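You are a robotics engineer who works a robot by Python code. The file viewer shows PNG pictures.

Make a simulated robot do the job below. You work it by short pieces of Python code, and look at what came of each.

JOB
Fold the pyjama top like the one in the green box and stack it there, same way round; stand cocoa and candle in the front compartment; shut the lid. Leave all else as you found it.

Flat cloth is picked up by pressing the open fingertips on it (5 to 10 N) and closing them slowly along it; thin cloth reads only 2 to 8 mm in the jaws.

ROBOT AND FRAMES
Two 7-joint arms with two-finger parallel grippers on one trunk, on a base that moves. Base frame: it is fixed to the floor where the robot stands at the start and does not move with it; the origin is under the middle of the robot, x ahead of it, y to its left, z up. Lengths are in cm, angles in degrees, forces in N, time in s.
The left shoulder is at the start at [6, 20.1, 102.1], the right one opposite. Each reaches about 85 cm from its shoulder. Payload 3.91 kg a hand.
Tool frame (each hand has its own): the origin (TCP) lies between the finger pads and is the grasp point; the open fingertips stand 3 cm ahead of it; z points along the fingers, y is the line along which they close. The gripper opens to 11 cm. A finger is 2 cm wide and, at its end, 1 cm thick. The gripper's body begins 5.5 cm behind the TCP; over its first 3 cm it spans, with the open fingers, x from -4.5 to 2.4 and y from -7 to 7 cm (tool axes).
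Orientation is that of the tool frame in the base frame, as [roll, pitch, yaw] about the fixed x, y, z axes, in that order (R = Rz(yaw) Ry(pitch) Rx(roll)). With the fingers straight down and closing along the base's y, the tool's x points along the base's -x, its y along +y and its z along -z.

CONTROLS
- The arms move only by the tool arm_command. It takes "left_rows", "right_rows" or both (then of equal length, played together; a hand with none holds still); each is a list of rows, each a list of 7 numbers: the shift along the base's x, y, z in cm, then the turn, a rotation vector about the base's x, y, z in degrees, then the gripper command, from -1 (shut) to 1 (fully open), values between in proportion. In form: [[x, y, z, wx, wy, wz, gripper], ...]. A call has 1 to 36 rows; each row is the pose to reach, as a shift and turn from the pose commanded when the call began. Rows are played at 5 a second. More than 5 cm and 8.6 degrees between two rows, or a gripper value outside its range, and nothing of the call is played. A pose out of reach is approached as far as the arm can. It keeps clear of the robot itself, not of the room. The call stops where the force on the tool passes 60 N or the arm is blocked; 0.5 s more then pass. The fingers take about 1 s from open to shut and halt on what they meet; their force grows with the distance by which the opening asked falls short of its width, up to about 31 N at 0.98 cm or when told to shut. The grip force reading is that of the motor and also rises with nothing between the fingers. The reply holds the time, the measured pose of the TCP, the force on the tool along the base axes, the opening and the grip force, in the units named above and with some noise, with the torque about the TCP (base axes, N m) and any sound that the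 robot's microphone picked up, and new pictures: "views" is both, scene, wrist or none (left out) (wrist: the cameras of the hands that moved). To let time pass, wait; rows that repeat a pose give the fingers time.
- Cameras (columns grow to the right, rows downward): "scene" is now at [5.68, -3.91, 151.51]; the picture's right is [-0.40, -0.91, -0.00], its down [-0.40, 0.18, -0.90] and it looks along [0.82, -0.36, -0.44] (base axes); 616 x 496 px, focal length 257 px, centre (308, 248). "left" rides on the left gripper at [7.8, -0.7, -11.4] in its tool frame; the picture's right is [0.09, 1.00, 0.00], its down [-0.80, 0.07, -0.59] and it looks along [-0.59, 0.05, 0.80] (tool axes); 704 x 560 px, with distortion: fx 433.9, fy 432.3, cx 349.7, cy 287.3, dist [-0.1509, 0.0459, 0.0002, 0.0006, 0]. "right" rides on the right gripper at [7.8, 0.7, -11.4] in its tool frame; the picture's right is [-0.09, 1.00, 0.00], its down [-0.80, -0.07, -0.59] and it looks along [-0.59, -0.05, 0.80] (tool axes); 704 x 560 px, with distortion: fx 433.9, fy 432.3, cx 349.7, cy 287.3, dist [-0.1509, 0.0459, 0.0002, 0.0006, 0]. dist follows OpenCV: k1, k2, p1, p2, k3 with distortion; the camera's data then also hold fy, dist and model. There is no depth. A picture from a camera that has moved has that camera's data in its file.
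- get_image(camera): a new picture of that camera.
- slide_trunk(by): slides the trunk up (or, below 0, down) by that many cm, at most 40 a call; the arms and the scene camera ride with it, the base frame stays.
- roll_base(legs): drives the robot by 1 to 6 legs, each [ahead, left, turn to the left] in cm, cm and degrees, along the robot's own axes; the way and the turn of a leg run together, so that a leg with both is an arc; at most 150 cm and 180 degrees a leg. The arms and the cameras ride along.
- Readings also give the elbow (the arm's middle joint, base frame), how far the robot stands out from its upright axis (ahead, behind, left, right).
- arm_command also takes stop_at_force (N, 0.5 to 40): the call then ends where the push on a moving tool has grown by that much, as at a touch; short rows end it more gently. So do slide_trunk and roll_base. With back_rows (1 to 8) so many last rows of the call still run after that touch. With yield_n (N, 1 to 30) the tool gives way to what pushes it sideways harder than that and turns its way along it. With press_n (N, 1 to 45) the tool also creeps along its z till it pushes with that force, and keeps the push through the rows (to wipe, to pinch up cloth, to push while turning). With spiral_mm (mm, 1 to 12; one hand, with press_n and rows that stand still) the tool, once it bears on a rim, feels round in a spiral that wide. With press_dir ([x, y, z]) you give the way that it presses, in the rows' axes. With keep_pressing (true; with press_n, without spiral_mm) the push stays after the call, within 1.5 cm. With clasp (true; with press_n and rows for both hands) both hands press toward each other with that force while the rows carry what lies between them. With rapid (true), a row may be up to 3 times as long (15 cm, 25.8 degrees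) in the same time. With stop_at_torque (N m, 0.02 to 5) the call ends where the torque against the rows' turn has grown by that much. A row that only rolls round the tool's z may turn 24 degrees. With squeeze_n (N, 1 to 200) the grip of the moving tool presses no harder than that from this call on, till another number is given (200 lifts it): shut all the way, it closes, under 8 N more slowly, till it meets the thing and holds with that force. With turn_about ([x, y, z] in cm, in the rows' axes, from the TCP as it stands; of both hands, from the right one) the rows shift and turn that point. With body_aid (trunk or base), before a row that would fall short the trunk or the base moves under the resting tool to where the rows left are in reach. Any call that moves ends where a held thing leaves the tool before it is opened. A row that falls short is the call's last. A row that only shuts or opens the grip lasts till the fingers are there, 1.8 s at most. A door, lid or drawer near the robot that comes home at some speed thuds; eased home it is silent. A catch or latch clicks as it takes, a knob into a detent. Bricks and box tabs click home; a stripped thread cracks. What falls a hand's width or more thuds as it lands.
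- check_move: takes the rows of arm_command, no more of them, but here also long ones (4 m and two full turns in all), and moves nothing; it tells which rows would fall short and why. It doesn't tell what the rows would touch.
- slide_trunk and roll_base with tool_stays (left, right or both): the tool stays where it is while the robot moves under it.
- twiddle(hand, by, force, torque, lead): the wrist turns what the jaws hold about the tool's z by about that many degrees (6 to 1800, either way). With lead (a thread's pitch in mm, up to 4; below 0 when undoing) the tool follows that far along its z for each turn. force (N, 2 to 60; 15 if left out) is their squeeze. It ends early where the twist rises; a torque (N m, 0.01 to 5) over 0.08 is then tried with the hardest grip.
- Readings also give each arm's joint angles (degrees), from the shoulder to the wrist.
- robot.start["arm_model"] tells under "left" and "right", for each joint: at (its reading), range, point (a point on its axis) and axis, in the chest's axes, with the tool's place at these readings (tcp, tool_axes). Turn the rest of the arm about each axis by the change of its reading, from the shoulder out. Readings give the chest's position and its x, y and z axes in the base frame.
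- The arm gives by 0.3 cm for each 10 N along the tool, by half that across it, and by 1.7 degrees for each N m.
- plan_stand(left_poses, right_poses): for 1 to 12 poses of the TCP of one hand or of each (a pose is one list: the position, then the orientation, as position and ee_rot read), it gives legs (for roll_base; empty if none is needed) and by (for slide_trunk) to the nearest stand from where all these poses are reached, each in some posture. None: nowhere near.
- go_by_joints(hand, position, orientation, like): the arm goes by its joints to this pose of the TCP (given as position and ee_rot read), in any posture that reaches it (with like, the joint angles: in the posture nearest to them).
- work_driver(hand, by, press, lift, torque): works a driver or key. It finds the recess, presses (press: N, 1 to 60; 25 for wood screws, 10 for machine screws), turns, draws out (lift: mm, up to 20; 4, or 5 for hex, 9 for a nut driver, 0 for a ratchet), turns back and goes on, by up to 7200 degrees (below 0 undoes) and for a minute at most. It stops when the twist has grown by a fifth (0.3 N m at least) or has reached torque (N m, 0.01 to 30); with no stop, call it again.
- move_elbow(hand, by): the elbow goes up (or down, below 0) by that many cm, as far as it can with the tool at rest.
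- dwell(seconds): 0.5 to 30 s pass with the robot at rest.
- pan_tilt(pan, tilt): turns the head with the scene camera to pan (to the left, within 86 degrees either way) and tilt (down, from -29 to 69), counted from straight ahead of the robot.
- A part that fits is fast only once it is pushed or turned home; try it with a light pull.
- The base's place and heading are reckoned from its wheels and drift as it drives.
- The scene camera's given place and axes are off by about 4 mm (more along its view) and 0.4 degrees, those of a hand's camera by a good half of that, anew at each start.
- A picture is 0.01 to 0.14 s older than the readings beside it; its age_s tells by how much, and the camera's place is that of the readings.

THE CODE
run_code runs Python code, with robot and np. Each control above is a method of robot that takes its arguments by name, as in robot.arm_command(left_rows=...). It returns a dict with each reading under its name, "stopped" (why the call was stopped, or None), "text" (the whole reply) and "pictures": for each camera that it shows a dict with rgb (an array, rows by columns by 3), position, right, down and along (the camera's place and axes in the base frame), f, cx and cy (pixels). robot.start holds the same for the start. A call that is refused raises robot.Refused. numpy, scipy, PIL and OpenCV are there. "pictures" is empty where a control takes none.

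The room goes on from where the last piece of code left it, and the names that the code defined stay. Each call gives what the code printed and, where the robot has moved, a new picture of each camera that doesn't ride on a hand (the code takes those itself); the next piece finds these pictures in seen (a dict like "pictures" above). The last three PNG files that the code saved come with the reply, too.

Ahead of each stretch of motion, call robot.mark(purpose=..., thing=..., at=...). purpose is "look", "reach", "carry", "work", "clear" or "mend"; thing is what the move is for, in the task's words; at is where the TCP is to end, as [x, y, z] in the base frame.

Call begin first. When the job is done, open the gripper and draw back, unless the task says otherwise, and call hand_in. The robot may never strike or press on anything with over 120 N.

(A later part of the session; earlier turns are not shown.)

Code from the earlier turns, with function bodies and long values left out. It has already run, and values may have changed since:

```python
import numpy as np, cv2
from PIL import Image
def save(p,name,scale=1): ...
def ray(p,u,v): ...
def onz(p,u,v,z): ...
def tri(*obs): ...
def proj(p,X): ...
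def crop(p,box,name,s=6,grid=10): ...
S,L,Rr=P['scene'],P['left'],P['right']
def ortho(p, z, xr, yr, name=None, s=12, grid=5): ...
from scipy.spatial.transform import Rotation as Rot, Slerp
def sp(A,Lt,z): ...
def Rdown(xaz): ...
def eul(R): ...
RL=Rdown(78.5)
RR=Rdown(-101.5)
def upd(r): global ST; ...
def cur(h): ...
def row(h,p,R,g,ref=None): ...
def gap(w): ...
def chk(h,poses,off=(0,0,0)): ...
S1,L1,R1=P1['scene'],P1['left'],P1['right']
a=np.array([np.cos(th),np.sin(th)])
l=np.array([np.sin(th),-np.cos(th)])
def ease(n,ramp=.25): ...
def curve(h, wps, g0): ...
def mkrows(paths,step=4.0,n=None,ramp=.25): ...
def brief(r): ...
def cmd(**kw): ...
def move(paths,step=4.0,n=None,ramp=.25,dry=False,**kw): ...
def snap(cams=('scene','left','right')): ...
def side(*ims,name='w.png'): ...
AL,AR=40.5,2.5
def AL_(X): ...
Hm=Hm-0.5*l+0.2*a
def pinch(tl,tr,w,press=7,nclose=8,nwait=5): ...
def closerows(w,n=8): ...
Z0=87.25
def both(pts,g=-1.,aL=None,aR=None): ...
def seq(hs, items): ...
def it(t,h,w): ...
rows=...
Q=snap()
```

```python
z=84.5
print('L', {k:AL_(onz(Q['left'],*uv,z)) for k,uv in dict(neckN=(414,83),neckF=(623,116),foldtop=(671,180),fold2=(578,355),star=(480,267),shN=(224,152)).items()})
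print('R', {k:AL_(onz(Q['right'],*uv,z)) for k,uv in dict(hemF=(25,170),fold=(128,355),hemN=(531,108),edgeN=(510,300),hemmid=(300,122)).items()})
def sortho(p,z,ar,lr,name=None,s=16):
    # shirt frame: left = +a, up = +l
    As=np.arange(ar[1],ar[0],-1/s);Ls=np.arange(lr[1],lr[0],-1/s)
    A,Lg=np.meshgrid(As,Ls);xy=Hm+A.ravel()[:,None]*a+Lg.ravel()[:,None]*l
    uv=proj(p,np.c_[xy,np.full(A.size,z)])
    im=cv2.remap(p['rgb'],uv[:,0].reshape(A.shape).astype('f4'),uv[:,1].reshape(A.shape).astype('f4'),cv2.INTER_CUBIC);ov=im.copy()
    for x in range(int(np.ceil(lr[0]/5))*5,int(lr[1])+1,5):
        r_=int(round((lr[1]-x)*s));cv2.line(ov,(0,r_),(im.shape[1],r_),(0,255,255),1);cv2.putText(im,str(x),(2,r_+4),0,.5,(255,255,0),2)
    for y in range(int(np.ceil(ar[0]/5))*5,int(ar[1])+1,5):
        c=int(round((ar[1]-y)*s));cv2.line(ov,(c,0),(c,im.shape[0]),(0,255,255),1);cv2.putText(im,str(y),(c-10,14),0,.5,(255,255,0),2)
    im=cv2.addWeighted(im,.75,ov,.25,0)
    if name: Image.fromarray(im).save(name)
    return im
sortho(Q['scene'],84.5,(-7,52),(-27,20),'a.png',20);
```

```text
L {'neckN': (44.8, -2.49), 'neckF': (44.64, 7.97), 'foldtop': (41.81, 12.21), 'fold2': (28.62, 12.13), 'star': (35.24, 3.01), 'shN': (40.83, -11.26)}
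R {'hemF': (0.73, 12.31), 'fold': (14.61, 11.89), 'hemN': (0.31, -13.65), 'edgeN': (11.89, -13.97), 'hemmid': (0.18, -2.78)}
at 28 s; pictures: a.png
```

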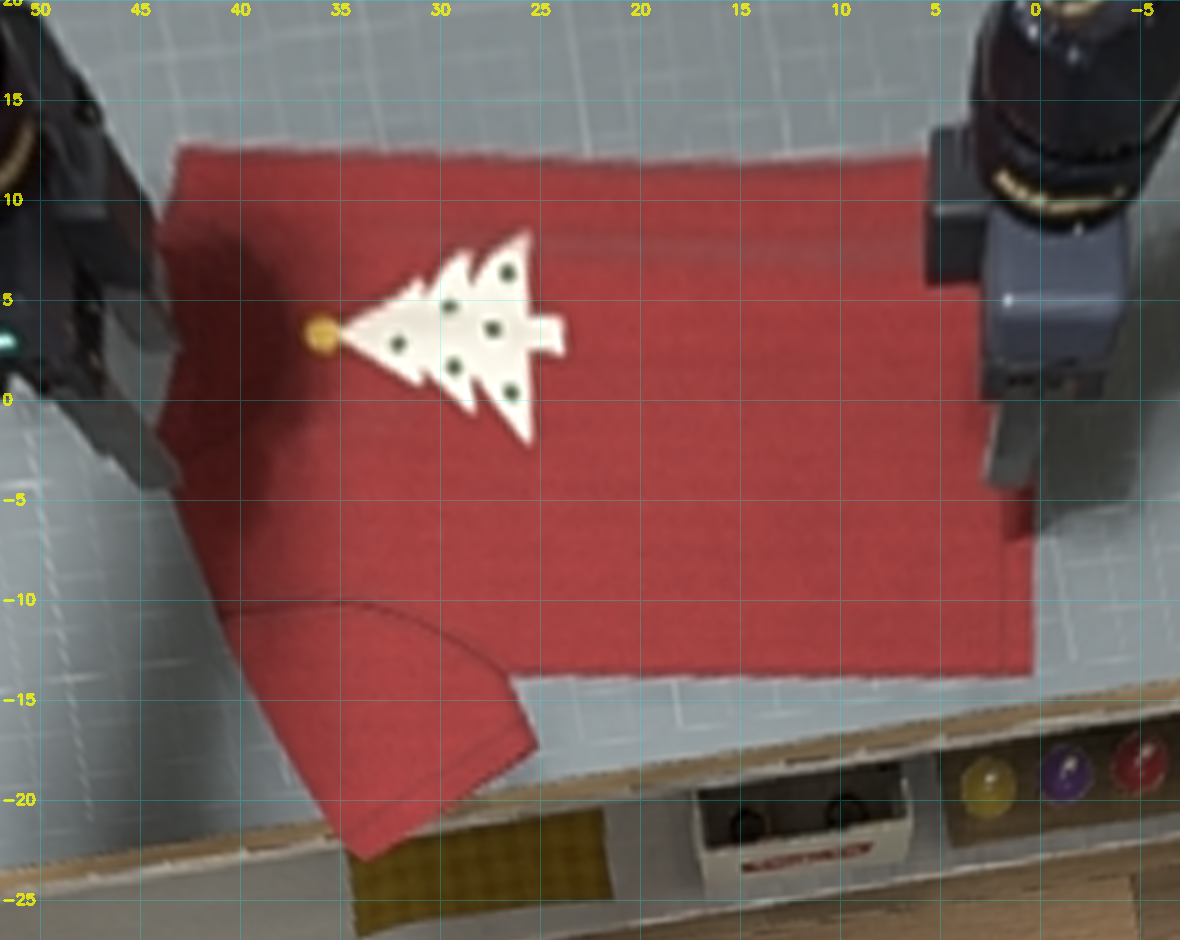

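```python
robot.mark(purpose='reach',thing='pyjama top',at=sp(AL,-5.8,87.3))
AR=2.4
r=move({'left':[(sp(AL,-5.8,88.0),RL,gap(5))],'right':[(sp(AR,-5.8,88.0),RR,gap(5))]},step=2)
def pinch_shift(w,sh,n=8,pre=4):
    sh=np.array(sh,float)
    return [[0,0,0,0,0,0,gap(w)]]*pre+[[*(sh*(i+1)/n),0,0,0,gap(w*(1-(i+1)/n))] for i in range(n)]+[[*sh,0,0,0,-1.]]*2
r=cmd(left_rows=[[0,0,0,0,0,0,gap(5)]]*5,right_rows=[[0,0,0,0,0,0,gap(5)]]*5,press_n=7)
```

```text
4 rows; every row is in reach
t 29.0 stopped None
  left [64.16, 39.56, 88.0] [-179.9, -0.1, 78.6] F [0.2, 0.2, -0.1] gap 5.06 0.1 elb [41.3, 47.2, 128.7] q [-5.6, 35.4, -3.4, 98.2, -24.1, 50.1, -82.5]
  right [56.51, 2.35, 88.01] [-179.9, 0.1, -101.5] F [0.1, -0.5, 0.1] gap 5.04 0.0 elb [38.9, -16.1, 126.9] q [19.2, 32.3, 34.6, 114.8, -48.5, 53.8, -31.6]
  left joints allow a turn about the tool's z of [110.0, -320.0]
  right joints allow a turn about the tool's z of [300.0, -150.0]
t 30.9 stopped None
  left [64.12, 39.57, 87.22] [179.7, 0.3, 78.6] F [-0.6, 0.2, 10.0] gap 4.99 1.3 elb [41.7, 47.3, 128.3] q [-4.8, 36.2, -3.2, 98.5, -24.0, 48.5, -82.8]
  right [56.45, 2.28, 87.2] [-179.9, 0.1, -101.5] F [0.2, -1.4, 10.2] gap 5.04 0.1 elb [39.5, -16.1, 126.6] q [19.0, 33.4, 33.7, 115.0, -49.8, 52.8, -30.8]
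  left_mean force [-0.3, 0.28, 5.18]
  right_mean force [0.24, -0.81, 4.76]
  left joints allow a turn about the tool's z of [110.0, -320.0]
  right joints allow a turn about the tool's z of [300.0, -150.0]
at 31 s; pictures: scene
```

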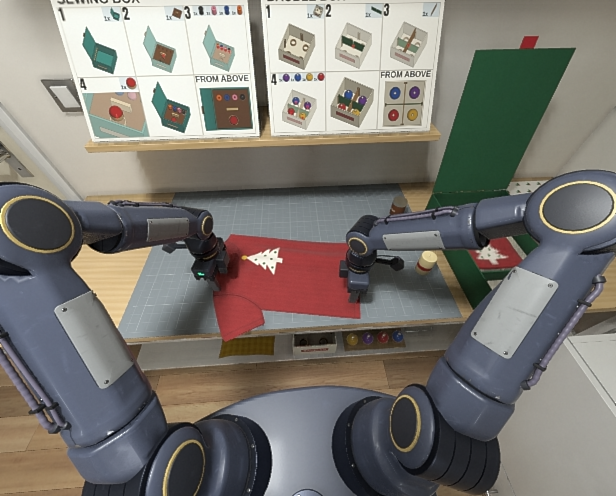

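```python
sh=[*(l*2.2),0]
r=cmd(left_rows=pinch_shift(5,sh,pre=0),right_rows=pinch_shift(5,sh,pre=0),press_n=7)
Q=snap();side(Q['left']['rgb'],Q['right']['rgb']);sortho(Q['scene'],84.5,(-7,52),(-27,20),'a.png',16);
print(AL_(cur('left')[0]),AL_(cur('right')[0]))
```

```text
t 33.1 stopped None
  left [66.2, 39.18, 87.24] [179.8, 0.1, 78.3] F [-1.9, 0.5, 6.6] gap 0.46 25.7 elb [43.0, 46.9, 127.4] q [-4.9, 39.0, -2.7, 93.5, -23.7, 50.8, -83.4]
  right [58.61, 1.92, 87.23] [179.8, 0.0, -101.5] F [-1.5, -0.1, 7.8] gap 0.39 23.6 elb [40.5, -16.1, 125.7] q [18.9, 35.6, 33.3, 110.2, -49.2, 55.0, -33.6]
  left_mean force [-1.95, 0.44, 6.66]
  right_mean force [-1.65, -0.03, 7.66]
  left joints allow a turn about the tool's z of [110.0, -320.0]
  right joints allow a turn about the tool's z of [300.0, -150.0]
(40.46, -3.69) (2.44, -3.7)
at 33 s; pictures: scene, w.png, a.png
```

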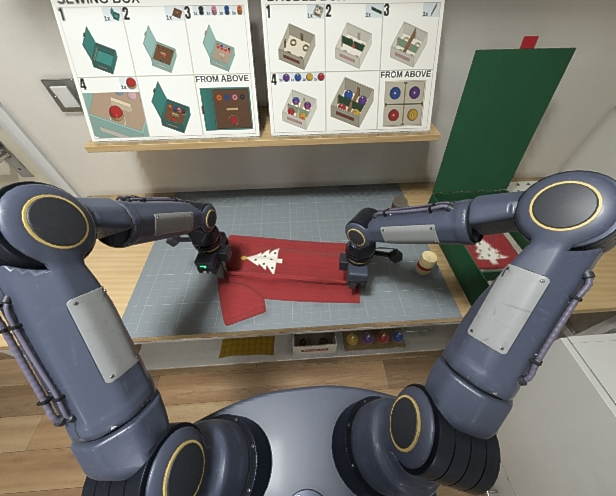

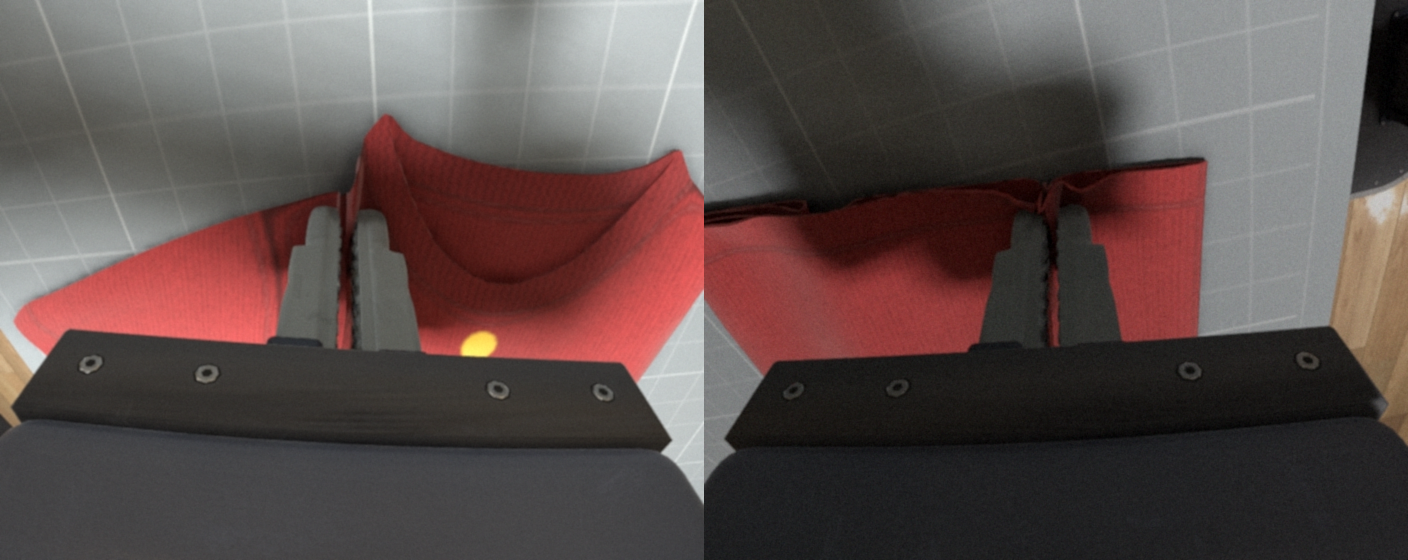

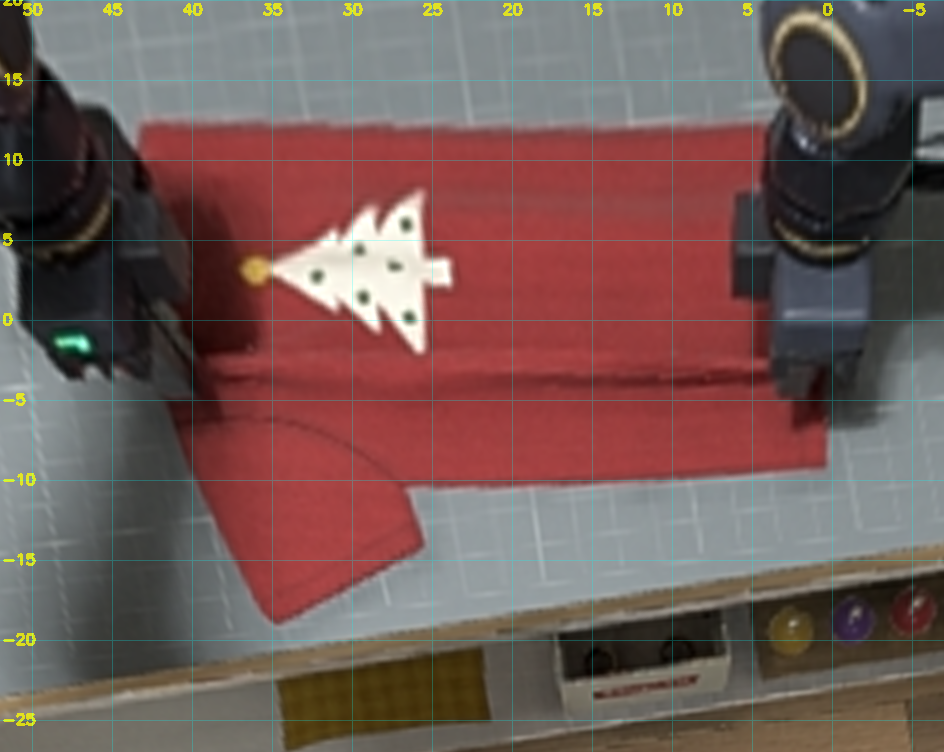

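```python
ZT=84.25
def tipped(A,t,h,R0,tilt):
    R=Rot.from_rotvec(-np.r_[a,0]*np.radians(tilt))*R0
    return np.array(sp(A,t,ZT+h))-3*R.apply([0,0,1]),R
def both2(pts,g=-1.):
    return {'left':[(*tipped(AL,t,h,RL,tl),g) for t,h,tl in pts],'right':[(*tipped(AR,t,h,RR,tl),g) for t,h,tl in pts]}
robot.mark(purpose='work',thing='pyjama top',at=list(tipped(AL,12.5,17,RL,35)[0]))
r=move(both2([(-2.4,3.5,3),(3,11,18),(12.5,17,35)]),step=2.2)
Q=snap();side(Q['left']['rgb'],Q['right']['rgb']);crop(Q['scene'],(170,140,420,340),'a.png',4,20)
```

```text
13 rows; every row is in reach
t 36.2 stopped None
  left [80.48, 36.24, 103.38] [145.1, -0.1, 78.5] F [0.1, -0.2, -0.5] gap 0.46 25.9 elb [40.1, 46.9, 129.6] q [-8.0, 33.1, 1.1, 78.7, -25.8, 37.8, -82.8]
  right [72.81, -1.0, 103.45] [-144.7, -0.1, -101.6] F [-0.2, -1.0, -0.1] gap 0.37 23.1 elb [35.8, -14.4, 129.8] q [13.5, 25.0, 33.6, 96.9, -66.0, 49.8, -30.4]
  left joints allow a turn about the tool's z of [100.0, -310.0]
  right joints allow a turn about the tool's z of [210.0, -140.0]
at 37 s; pictures: scene, w.png, a.png
```

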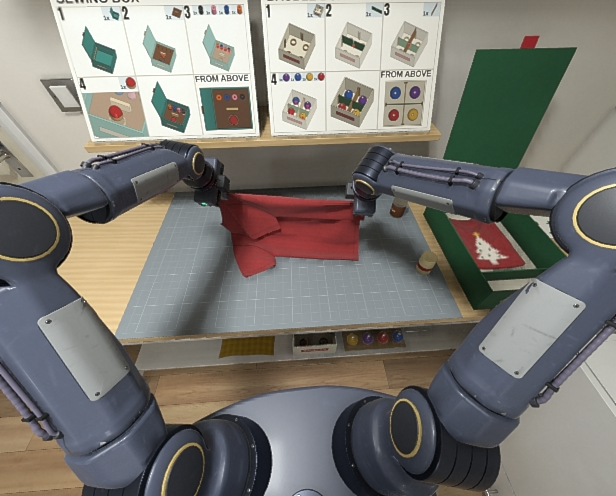

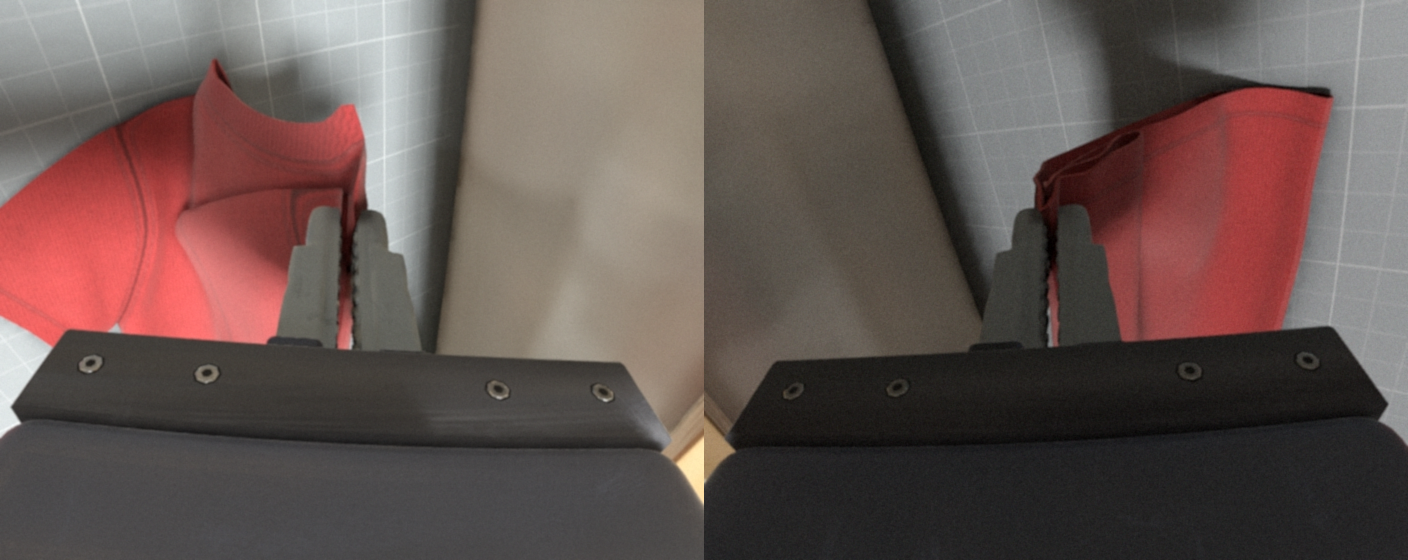

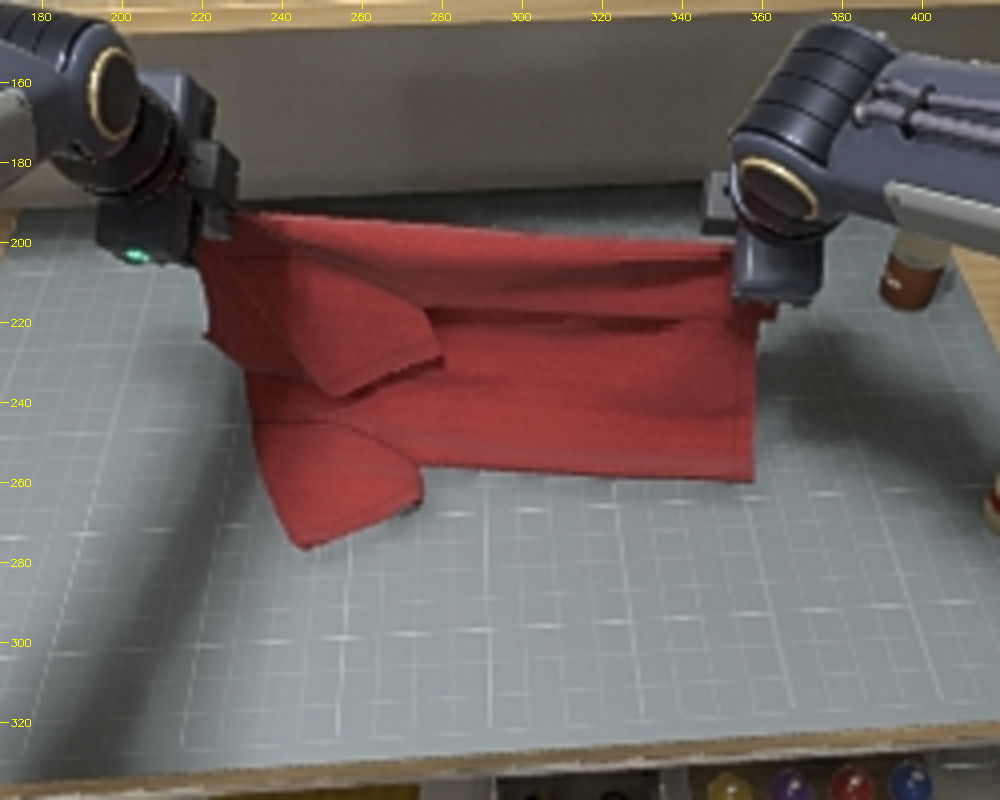

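```python
X,e=tri((Q['left'],177,217),(Q['scene'],254,238.5));print(X,e,AL_(X))
print('flap1 tip',AL_(onz(Q['scene'],246,276.5,84.3)),'flap1 hem corner',AL_(onz(Q['scene'],358,260,84.3)),AL_(onz(Q['right'],628,97,84.3)))
crop(Q['left'],(100,40,400,340),'a.png',3,20)
```

```text
[78.33 30.29 85.72] [0.25, 0.25] (34.17, 9.97)
flap1 tip (33.48, -3.6) flap1 hem corner (0.34, 5.73) (0.55, 5.31)
at 37 s; pictures: a.png
```

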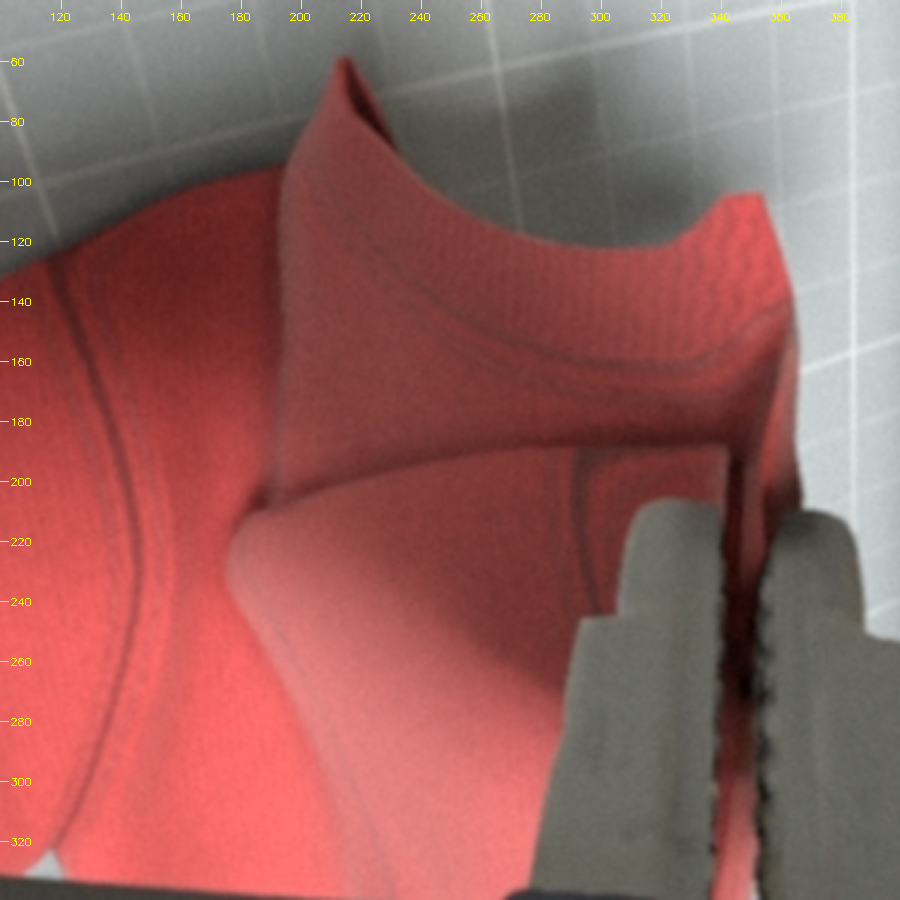

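```python
robot.mark(purpose='work',thing='pyjama top',at=list(tipped(AL,-4,.7,RL,0)[0]))
r=move(both2([(10.5,15,32),(5,9.2,18),(-1.5,2.6,3),(-4,.7,0)]),step=1.8)
Q=snap();side(Q['left']['rgb'],Q['right']['rgb']);sortho(Q['scene'],84.7,(-7,52),(-20,20),'a.png',16);
```

```text
16 rows; every row is in reach
t 40.3 stopped None
  left [65.87, 39.33, 87.99] [-179.9, 0.1, 78.5] F [0.3, -0.4, 0.2] gap 0.46 25.5 elb [42.4, 47.3, 127.8] q [-4.2, 37.6, -1.5, 94.1, -24.4, 52.1, -82.8]
  right [58.38, 1.9, 87.97] [179.9, -0.2, -101.5] F [0.9, 0.2, 2.0] gap 0.37 23.2 elb [39.9, -16.1, 126.2] q [19.0, 34.3, 34.0, 110.7, -48.5, 55.8, -33.7]
  left joints allow a turn about the tool's z of [100.0, -320.0]
  right joints allow a turn about the tool's z of [300.0, -150.0]
at 40 s; pictures: scene, w.png, a.png
```

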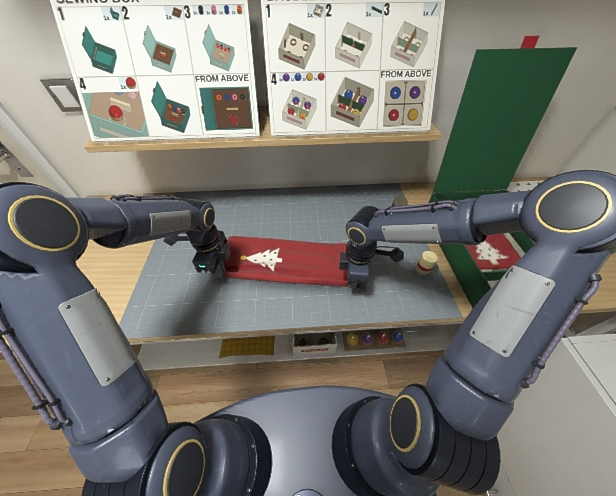

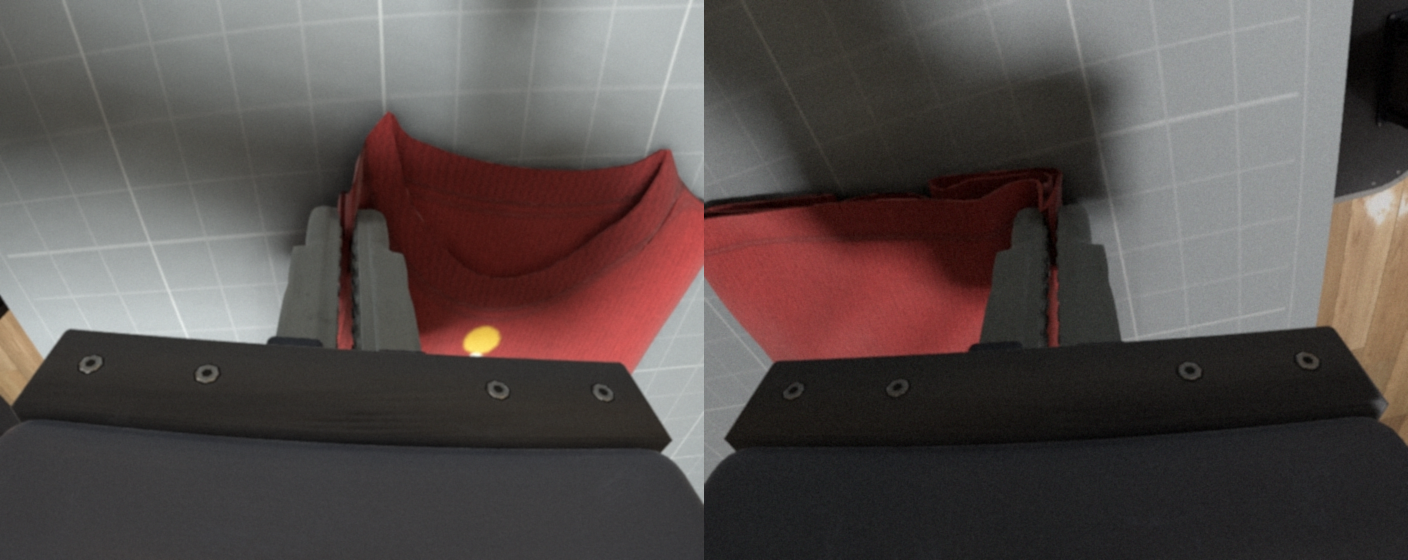

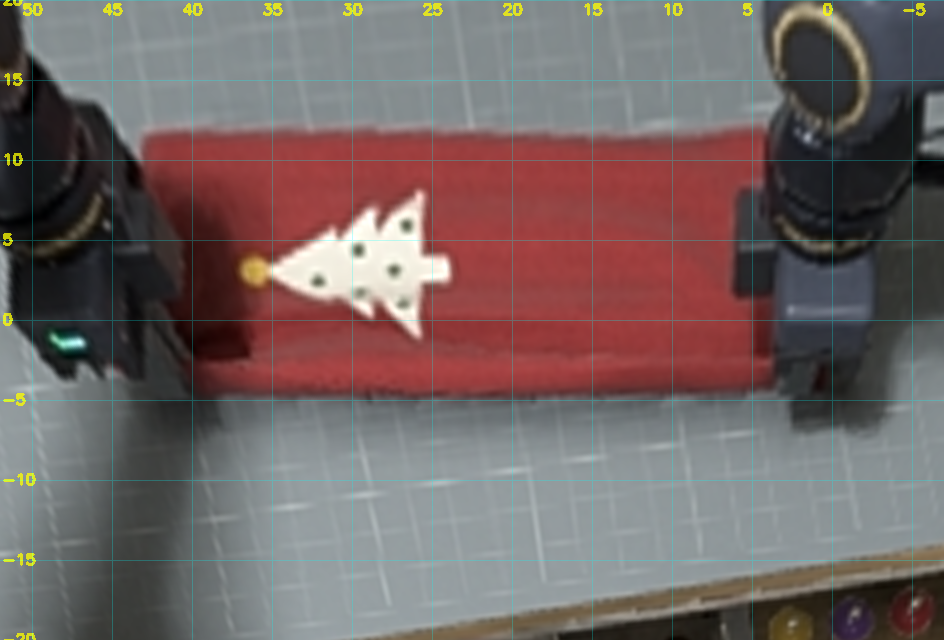

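```python
robot.mark(purpose='clear',thing='pyjama top',at=sp(AL,-5.3,96))
rows=seq(['left','right'],[it(-4,.8,1.5),it(-4.1,.9,3),it(-4.5,1.0,4.2),it(-5,1.1,5),it(-5.4,1.3,5),it(-5.5,2.3,5),it(-5.5,4.5,5),it(-5.3,7,5),it(-5,9,5),it(-5,10,5)])
r=cmd(**rows)
Q=snap();side(Q['left']['rgb'],Q['right']['rgb']);sortho(Q['scene'],84.8,(-7,52),(-20,20),'a.png',16);
```

```text
t 42.7 stopped None
  left [64.9, 39.5, 97.21] [179.7, 0.1, 78.5] F [0.0, 0.2, -0.2] gap 4.99 0.0 elb [37.5, 48.1, 130.8] q [-6.7, 27.9, 0.7, 91.1, -22.3, 65.0, -84.1]
  right [57.26, 2.12, 97.27] [179.7, 0.3, -101.5] F [0.3, -0.3, -0.5] gap 4.97 0.1 elb [34.3, -15.5, 129.9] q [19.5, 22.9, 40.2, 107.0, -36.3, 67.3, -41.1]
  left joints allow a turn about the tool's z of [100.0, -320.0]
  right joints allow a turn about the tool's z of [230.0, -150.0]
at 43 s; pictures: scene, w.png, a.png
```

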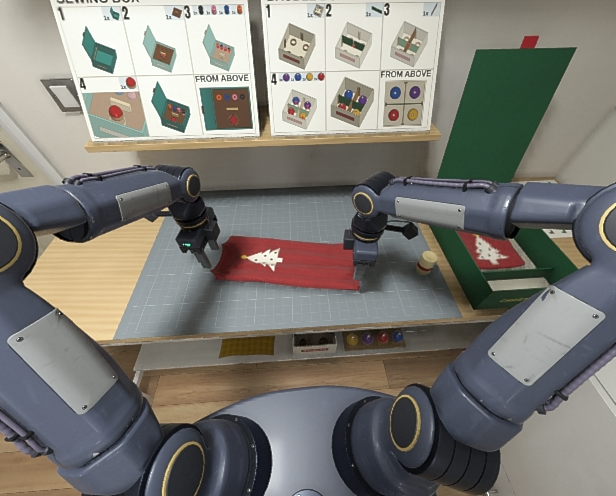

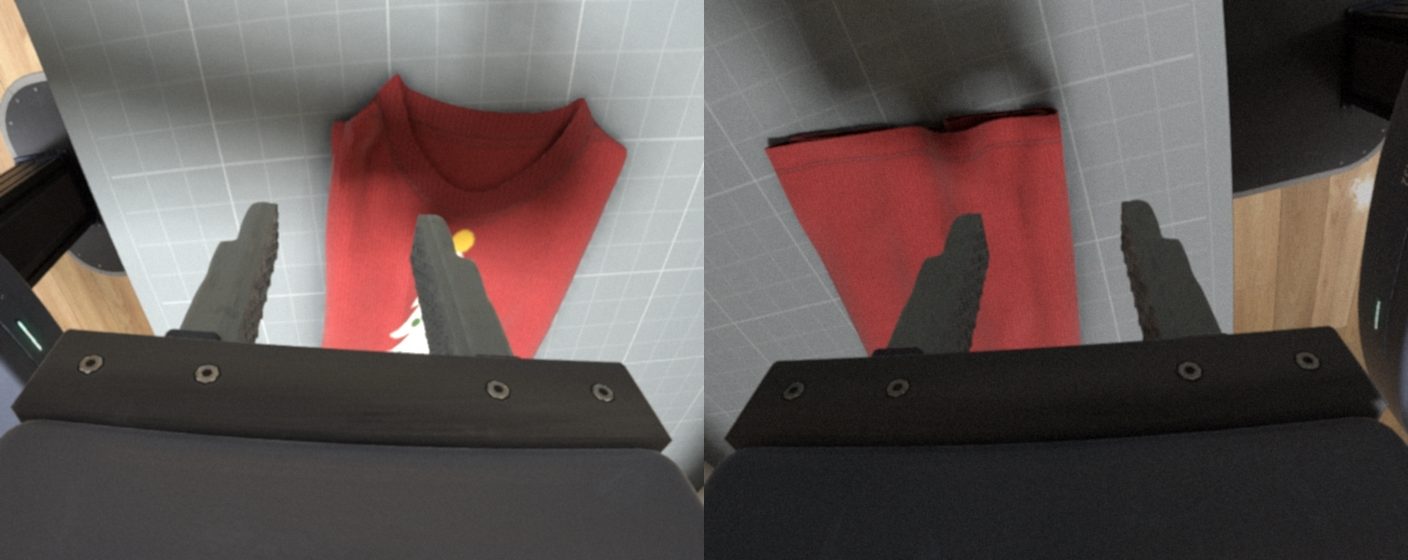

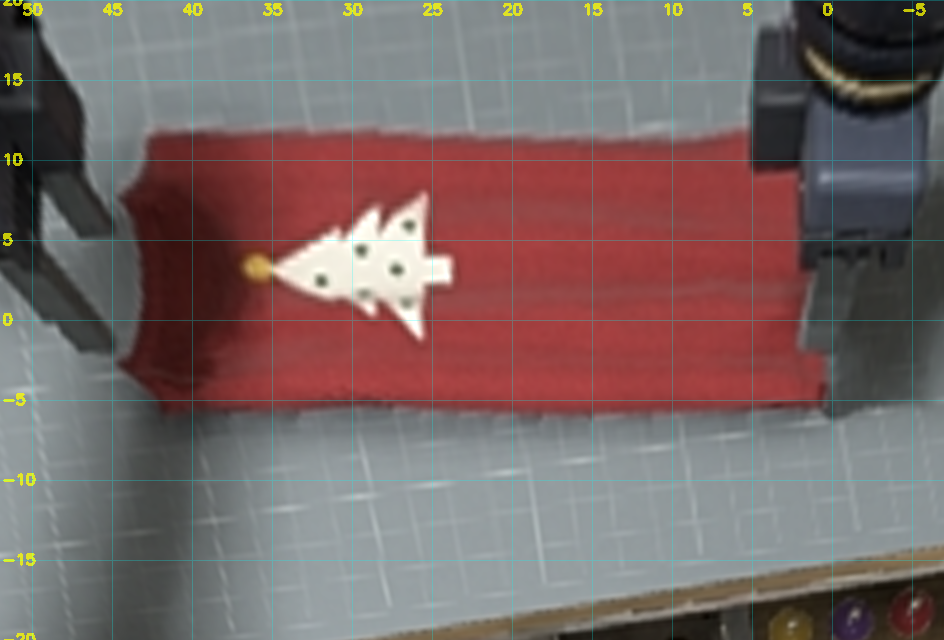

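```python
z=84.8
print('L', {k:AL_(onz(Q['left'],*uv,z)) for k,uv in dict(neckN=(397,74),neckF=(583,98),foldF=(627,150),foldF2=(536,355),foldN=(332,122),foldN2=(323,345),star=(463,241)).items()})
print('R', {k:AL_(onz(Q['right'],*uv,z)) for k,uv in dict(hemF=(62,150),fold=(166,352),hemN=(353,110),edgeN=(377,343)).items()})
print('lid TL',tri((S,277.5,188.5),(S1,475,49.5)),'TR',tri((S,341.5,183),(S1,576,47.5)))
print('tab',tri((S,306,179.5),(S1,523,37)),tri((S,315,179),(S1,539,36)))
print('hinge L',tri((S,288,287.5),(S1,433.5,193.5)),'R',tri((S,345,274.5),(S1,506,189.5)))
crop(Q['scene'],(330,170,430,300),'a.png',8,10)
p,R=cur('right')
im=cv2.resize(Q['scene']['rgb'][170:300,330:430],None,fx=8,fy=8,interpolation=cv2.INTER_CUBIC)
for zt in(-8,-12,-16,-20.5):
  for xt in(-7,-6,-5,-4,0):
    u,v=proj(Q['scene'],p+R.apply([xt,0,zt]))[0];cv2.circle(im,(int((u-330+.5)*8),int((v-170+.5)*8)),3,(255,255,0),-1)
Image.fromarray(im).save('a.png')
print('base',[onz(Q['left'],u,v,zz).round(1) for zz in (10,25) for u,v in [(0,100),(40,72),(110,275)]],[onz(Q['right'],u,v,zz).round(1) for zz in (10,25) for u,v in [(535,193),(685,140)]])
save(Q['scene'],'b.png',2)
```

```text
L {'neckN': (44.53, -2.93), 'neckF': (44.57, 7.39), 'foldF': (42.09, 11.23), 'foldF2': (25.12, 11.34), 'foldN': (41.72, -6.08), 'foldN2': (25.02, -5.71), 'star': (34.95, 2.75)}
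R {'hemF': (0.63, 11.77), 'fold': (17.35, 10.93), 'hemN': (0.49, -5.44), 'edgeN': (17.77, -5.79)}
lid TL (array([ 94.99, -31.28, 130.58]), [0.08, 0.08]) TR (array([ 93.17, -56.82, 130.76]), [0.09, 0.09])
tab (array([ 94.98, -42.5 , 132.85]), [0.03, 0.03]) (array([ 93.87, -45.67, 133.08]), [0.13, 0.13])
hinge L (array([ 84.92, -30.35,  94.12]), [0.08, 0.08]) R (array([ 84.62, -55.9 ,  93.86]), [0.04, 0.04])
base [array([-16.8,  38.1,  10. ]), array([-3.8, 42. , 10. ]), array([-10.6, -13. ,  10. ]), array([-4.2, 39.5, 25. ]), array([ 6.7, 42.8, 25. ]), array([ 1. , -3.9, 25. ])] [array([22.6, 50.2, 10. ]), array([-16.1,  45.6,  10. ]), array([27.5, 41.8, 25. ]), array([-5.3, 37.9, 25. ])]
at 43 s; pictures: a.png, b.png
```

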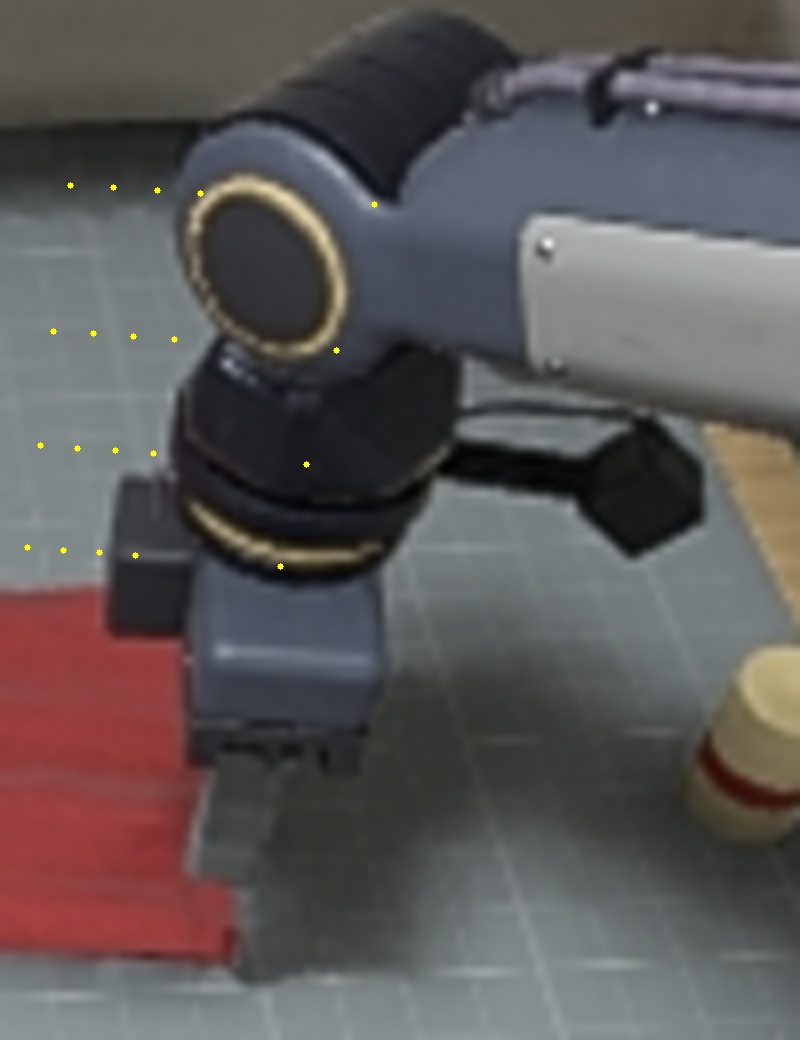

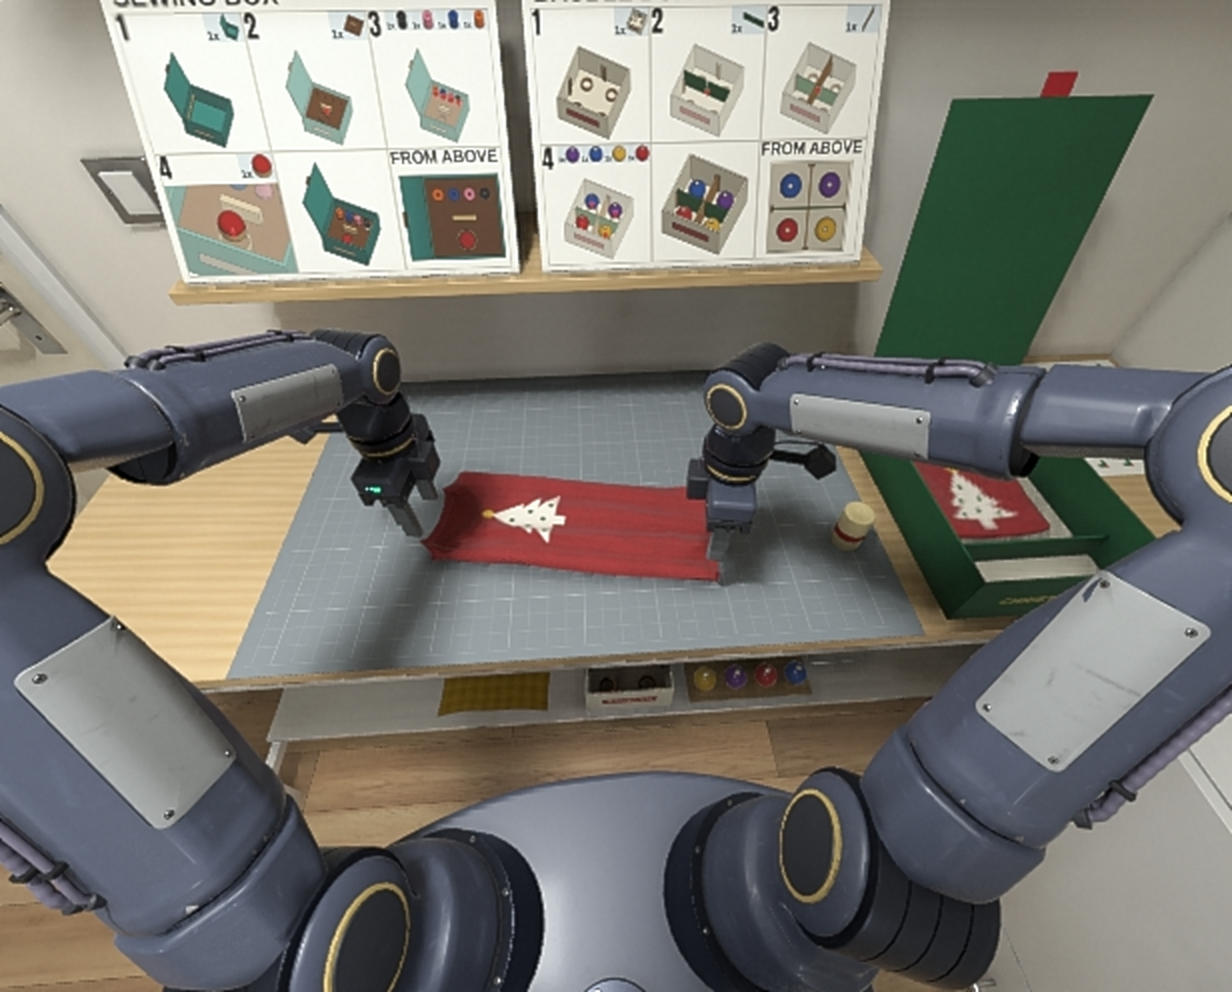

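```python
def pair(c,az,fw=0,v=8,d=12.5,vL=None,vR=None):
    # c: midpoint of the two fingertips; az: azimuth of the collar direction; fw: fingers tilted toward the collar direction
    u=np.array([np.cos(np.radians(az)),np.sin(np.radians(az)),0]);lf=np.array([-u[1],u[0],0])
    Rf=Rot.from_rotvec(-lf*np.radians(fw));out={}
    for h,s,vv in(('left',1,v if vL is None else vL),('right',-1,v if vR is None else vR)):
        R=Rf*Rot.from_rotvec(-s*u*np.radians(vv))*Rdown(az+90*s)
        out[h]=(np.array(c,float)+s*lf*d/2-3*R.apply([0,0,1]),R)
    return out
def ppath(items):
    return {h:[(*q[h],g) for q,g in items] for h in('left','right')}
def chk2(qs,off=(0,0,0)):
    return robot.check_move(**{h+'_rows':[row(h,q[h][0]-np.array(off),q[h][1],0) for q in qs] for h in('left','right')})['text']
AM=21.8;LM=2.75
q=pair(sp(AM,LM,84.5),78.5);print({h:(q[h][0].round(1),q[h][1].apply([0,0,1]).round(2)) for h in q})
pre=[pair(sp(AM,LM,93),78.5,d=16),pair(sp(AM,LM,89),78.5),q,pair(sp(AM+2.7,LM,84.5),78.5),pair(sp(AM+8,LM-4,96),72),pair(sp(AM+12,LM-8,108),62),pair([62,15,118],30),pair([62,-3.5,118],-1.5,15)]
print(chk2(pre))
box=[pair([62,-42.5,118],-1.5,15),pair([81,-42.5,117],-1.5,40),pair([81.5,-42.5,106.7],-1.5,40),pair([71,-42.5,96],-1.5,20),pair([61.2,-42.5,87.3],-1.5,0)]
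for off in [(0,-39,0),(0,-39,6),(0,-39,12)]:
    print(off,chk2(pre+[{h:(b[h][0]-np.array(off),b[h][1]) for h in b} for b in box]))
```

```text
{'left': (array([62.3, 20.9, 87.5]), array([ 0.14, -0.03, -0.99])), 'right': (array([75.3, 18.3, 87.5]), array([-0.14,  0.03, -0.99]))}
every row is in reach
(0, -39, 0) every row is in reach
(0, -39, 6) every row is in reach
(0, -39, 12) every row is in reach
at 43 s; pictures: scene
```

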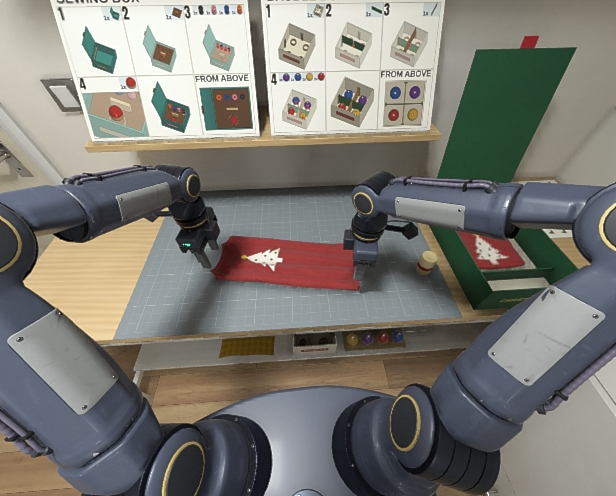

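```python
robot.mark(purpose='reach',thing='pyjama top',at=list(q['left'][0]))
qa=pair(sp(AM,LM,89.5),78.5,d=15);qb=pair(sp(AM,LM,86.0),78.5)
qa['left']=(qa['left'][0]+np.r_[a*2,0],qa['left'][1]);qa['right']=(qa['right'][0]-np.r_[a*2+l*1.5,0],qa['right'][1])
r=move(ppath([(qa,gap(6)),(qb,gap(6))]),step=4)
Q=snap();side(Q['left']['rgb'],Q['right']['rgb']);
```

```text
18 rows; every row is in reach
t 46.8 stopped None
  left [62.27, 20.96, 88.97] [-179.9, 7.9, 168.8] F [0.1, 0.2, 0.0] gap 5.89 0.1 elb [39.7, 34.1, 130.3] q [-39.6, 43.3, -16.7, 99.3, -13.2, 40.6, 24.7]
  right [75.34, 18.33, 88.91] [-179.8, 8.1, -11.6] F [0.0, -0.7, 0.2] gap 5.87 0.0 elb [54.2, -2.4, 112.0] q [-3.2, 73.0, 45.8, 47.9, -55.4, 90.0, -128.4]
  left joints allow a turn about the tool's z of [230.0, -200.0]
  right joints allow a turn about the tool's z of [320.0, -40.0]
at 47 s; pictures: scene, w.png
```

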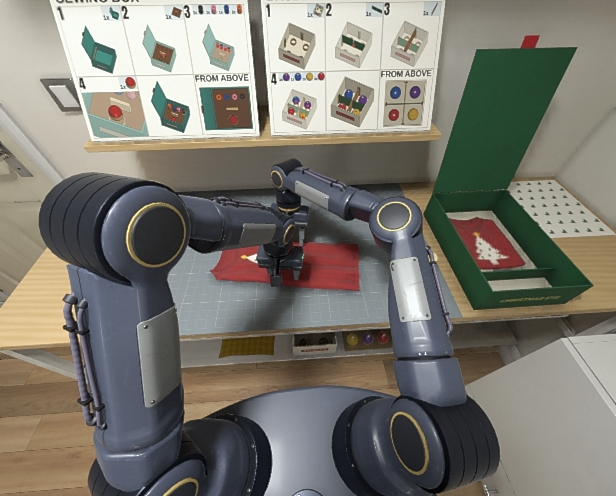

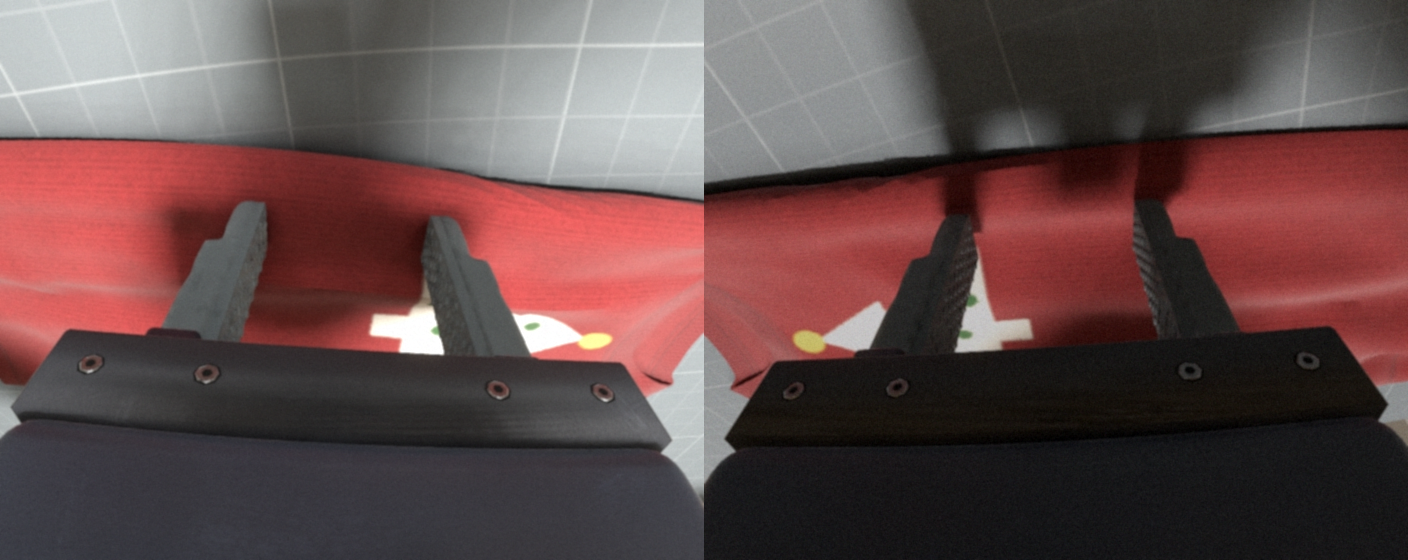

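```python
print([AL_(onz(Q['left'],*uv,84.7)) for uv in [(250,146),(350,156),(440,172),(371,325)]],[AL_(onz(Q['right'],*uv,84.7)) for uv in [(250,163),(350,148),(440,140),(327,330)]])
q=pair(sp(AM,LM,85.2),78.5)
r=cmd(**{h+'_rows':[row(h,*q[h],gap(6))]*6 for h in q},press_n=8)
sh=[*(a*2.6),0]
r=cmd(left_rows=pinch_shift(6,sh,n=10,pre=0),right_rows=pinch_shift(6,sh,n=10,pre=0),press_n=8)
Q=snap();side(Q['left']['rgb'],Q['right']['rgb']);
```

```text
[(17.91, -5.82), (21.55, -5.73), (24.96, -5.44), (23.49, 3.53)] [(25.4, 11.39), (21.69, 11.6), (18.47, 11.64), (23.78, 1.63)]
t 48.1 stopped None
  left [62.4, 20.89, 87.48] [-180.0, 7.8, 168.3] F [-1.4, 1.5, 9.1] gap 5.89 0.0 elb [40.6, 33.6, 129.6] q [-38.7, 45.3, -16.4, 99.2, -13.3, 38.6, 24.3]
  right [75.21, 18.29, 87.46] [-179.8, 7.6, -11.4] F [0.1, -1.0, 8.6] gap 5.87 0.1 elb [54.3, -2.6, 111.5] q [-2.5, 73.7, 45.1, 49.3, -55.9, 87.8, -128.1]
  left_mean force [-0.36, 0.83, 4.75]
  right_mean force [0.7, -0.88, 5.05]
  left joints allow a turn about the tool's z of [230.0, -200.0]
  right joints allow a turn about the tool's z of [320.0, -40.0]
t 50.7 stopped None
  left [62.93, 23.28, 87.52] [-179.7, 7.9, 168.1] F [0.1, -1.6, 6.4] gap 0.67 26.4 elb [40.8, 35.3, 129.7] q [-35.5, 43.5, -16.4, 100.5, -13.8, 37.9, 21.0]
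  right [75.75, 20.68, 87.47] [-179.9, 7.6, -11.4] F [-0.6, -2.9, 8.0] gap 0.83 8.4 elb [54.5, 0.1, 110.8] q [-6.6, 76.5, 44.5, 43.4, -55.8, 89.3, -128.6]
  left_mean force [-0.07, -2.24, 8.35]
  right_mean force [-0.41, -2.79, 7.73]
  left joints allow a turn about the tool's z of [230.0, -210.0]
  right joints allow a turn about the tool's z of [320.0, -40.0]
at 51 s; pictures: scene, w.png
```

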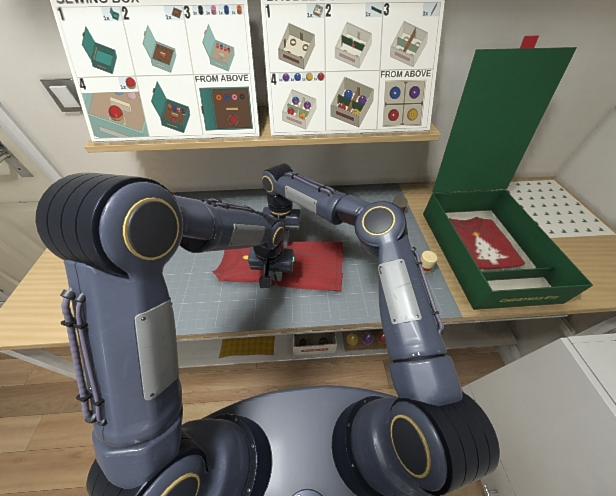

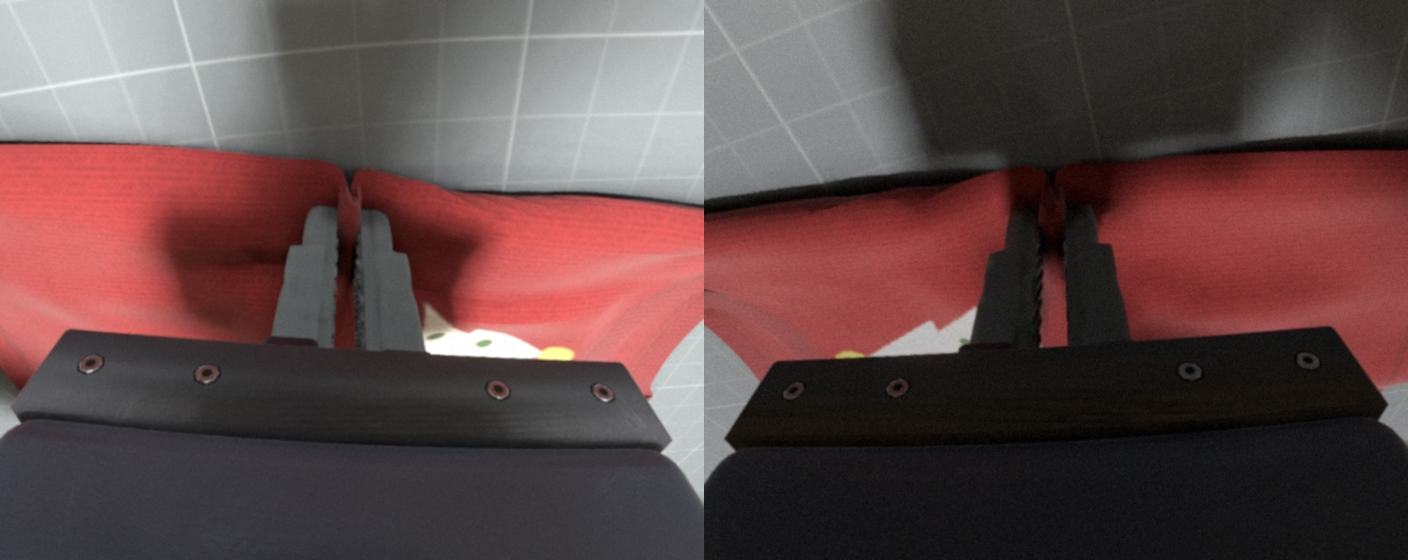

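```python
items=[(pair(sp(25.3,2.4,87),78.5),-1.),(pair(sp(30.5,-1.5,97),74),-1.),(pair(sp(33,-5.5,108),64),-1.)]
robot.mark(purpose='work',thing='pyjama top',at=list(items[-1][0]['left'][0]))
r=move(ppath(items),step=2.0)
Q=snap();side(Q['left']['rgb'],Q['right']['rgb']);crop(Q['scene'],(160,150,380,350),'a.png',4,20)
```

```text
17 rows; every row is in reach
t 55.3 stopped None
  left [56.95, 35.33, 110.56] [179.9, 8.1, 154.1] F [0.1, 0.4, -0.8] gap 0.64 26.0 elb [25.5, 48.6, 134.4] q [-34.7, 7.7, -14.6, 96.3, -16.7, 75.5, -2.9]
  right [68.85, 29.45, 110.53] [179.7, 8.3, -25.7] F [0.2, -0.3, -0.6] gap 0.76 6.1 elb [48.9, 9.7, 119.5] q [-30.3, 67.7, 43.5, 18.9, -47.4, 114.9, -111.7]
  left joints allow a turn about the tool's z of [170.0, -180.0]
  right joints allow a turn about the tool's z of [290.0, -60.0]
at 56 s; pictures: scene, w.png, a.png
```

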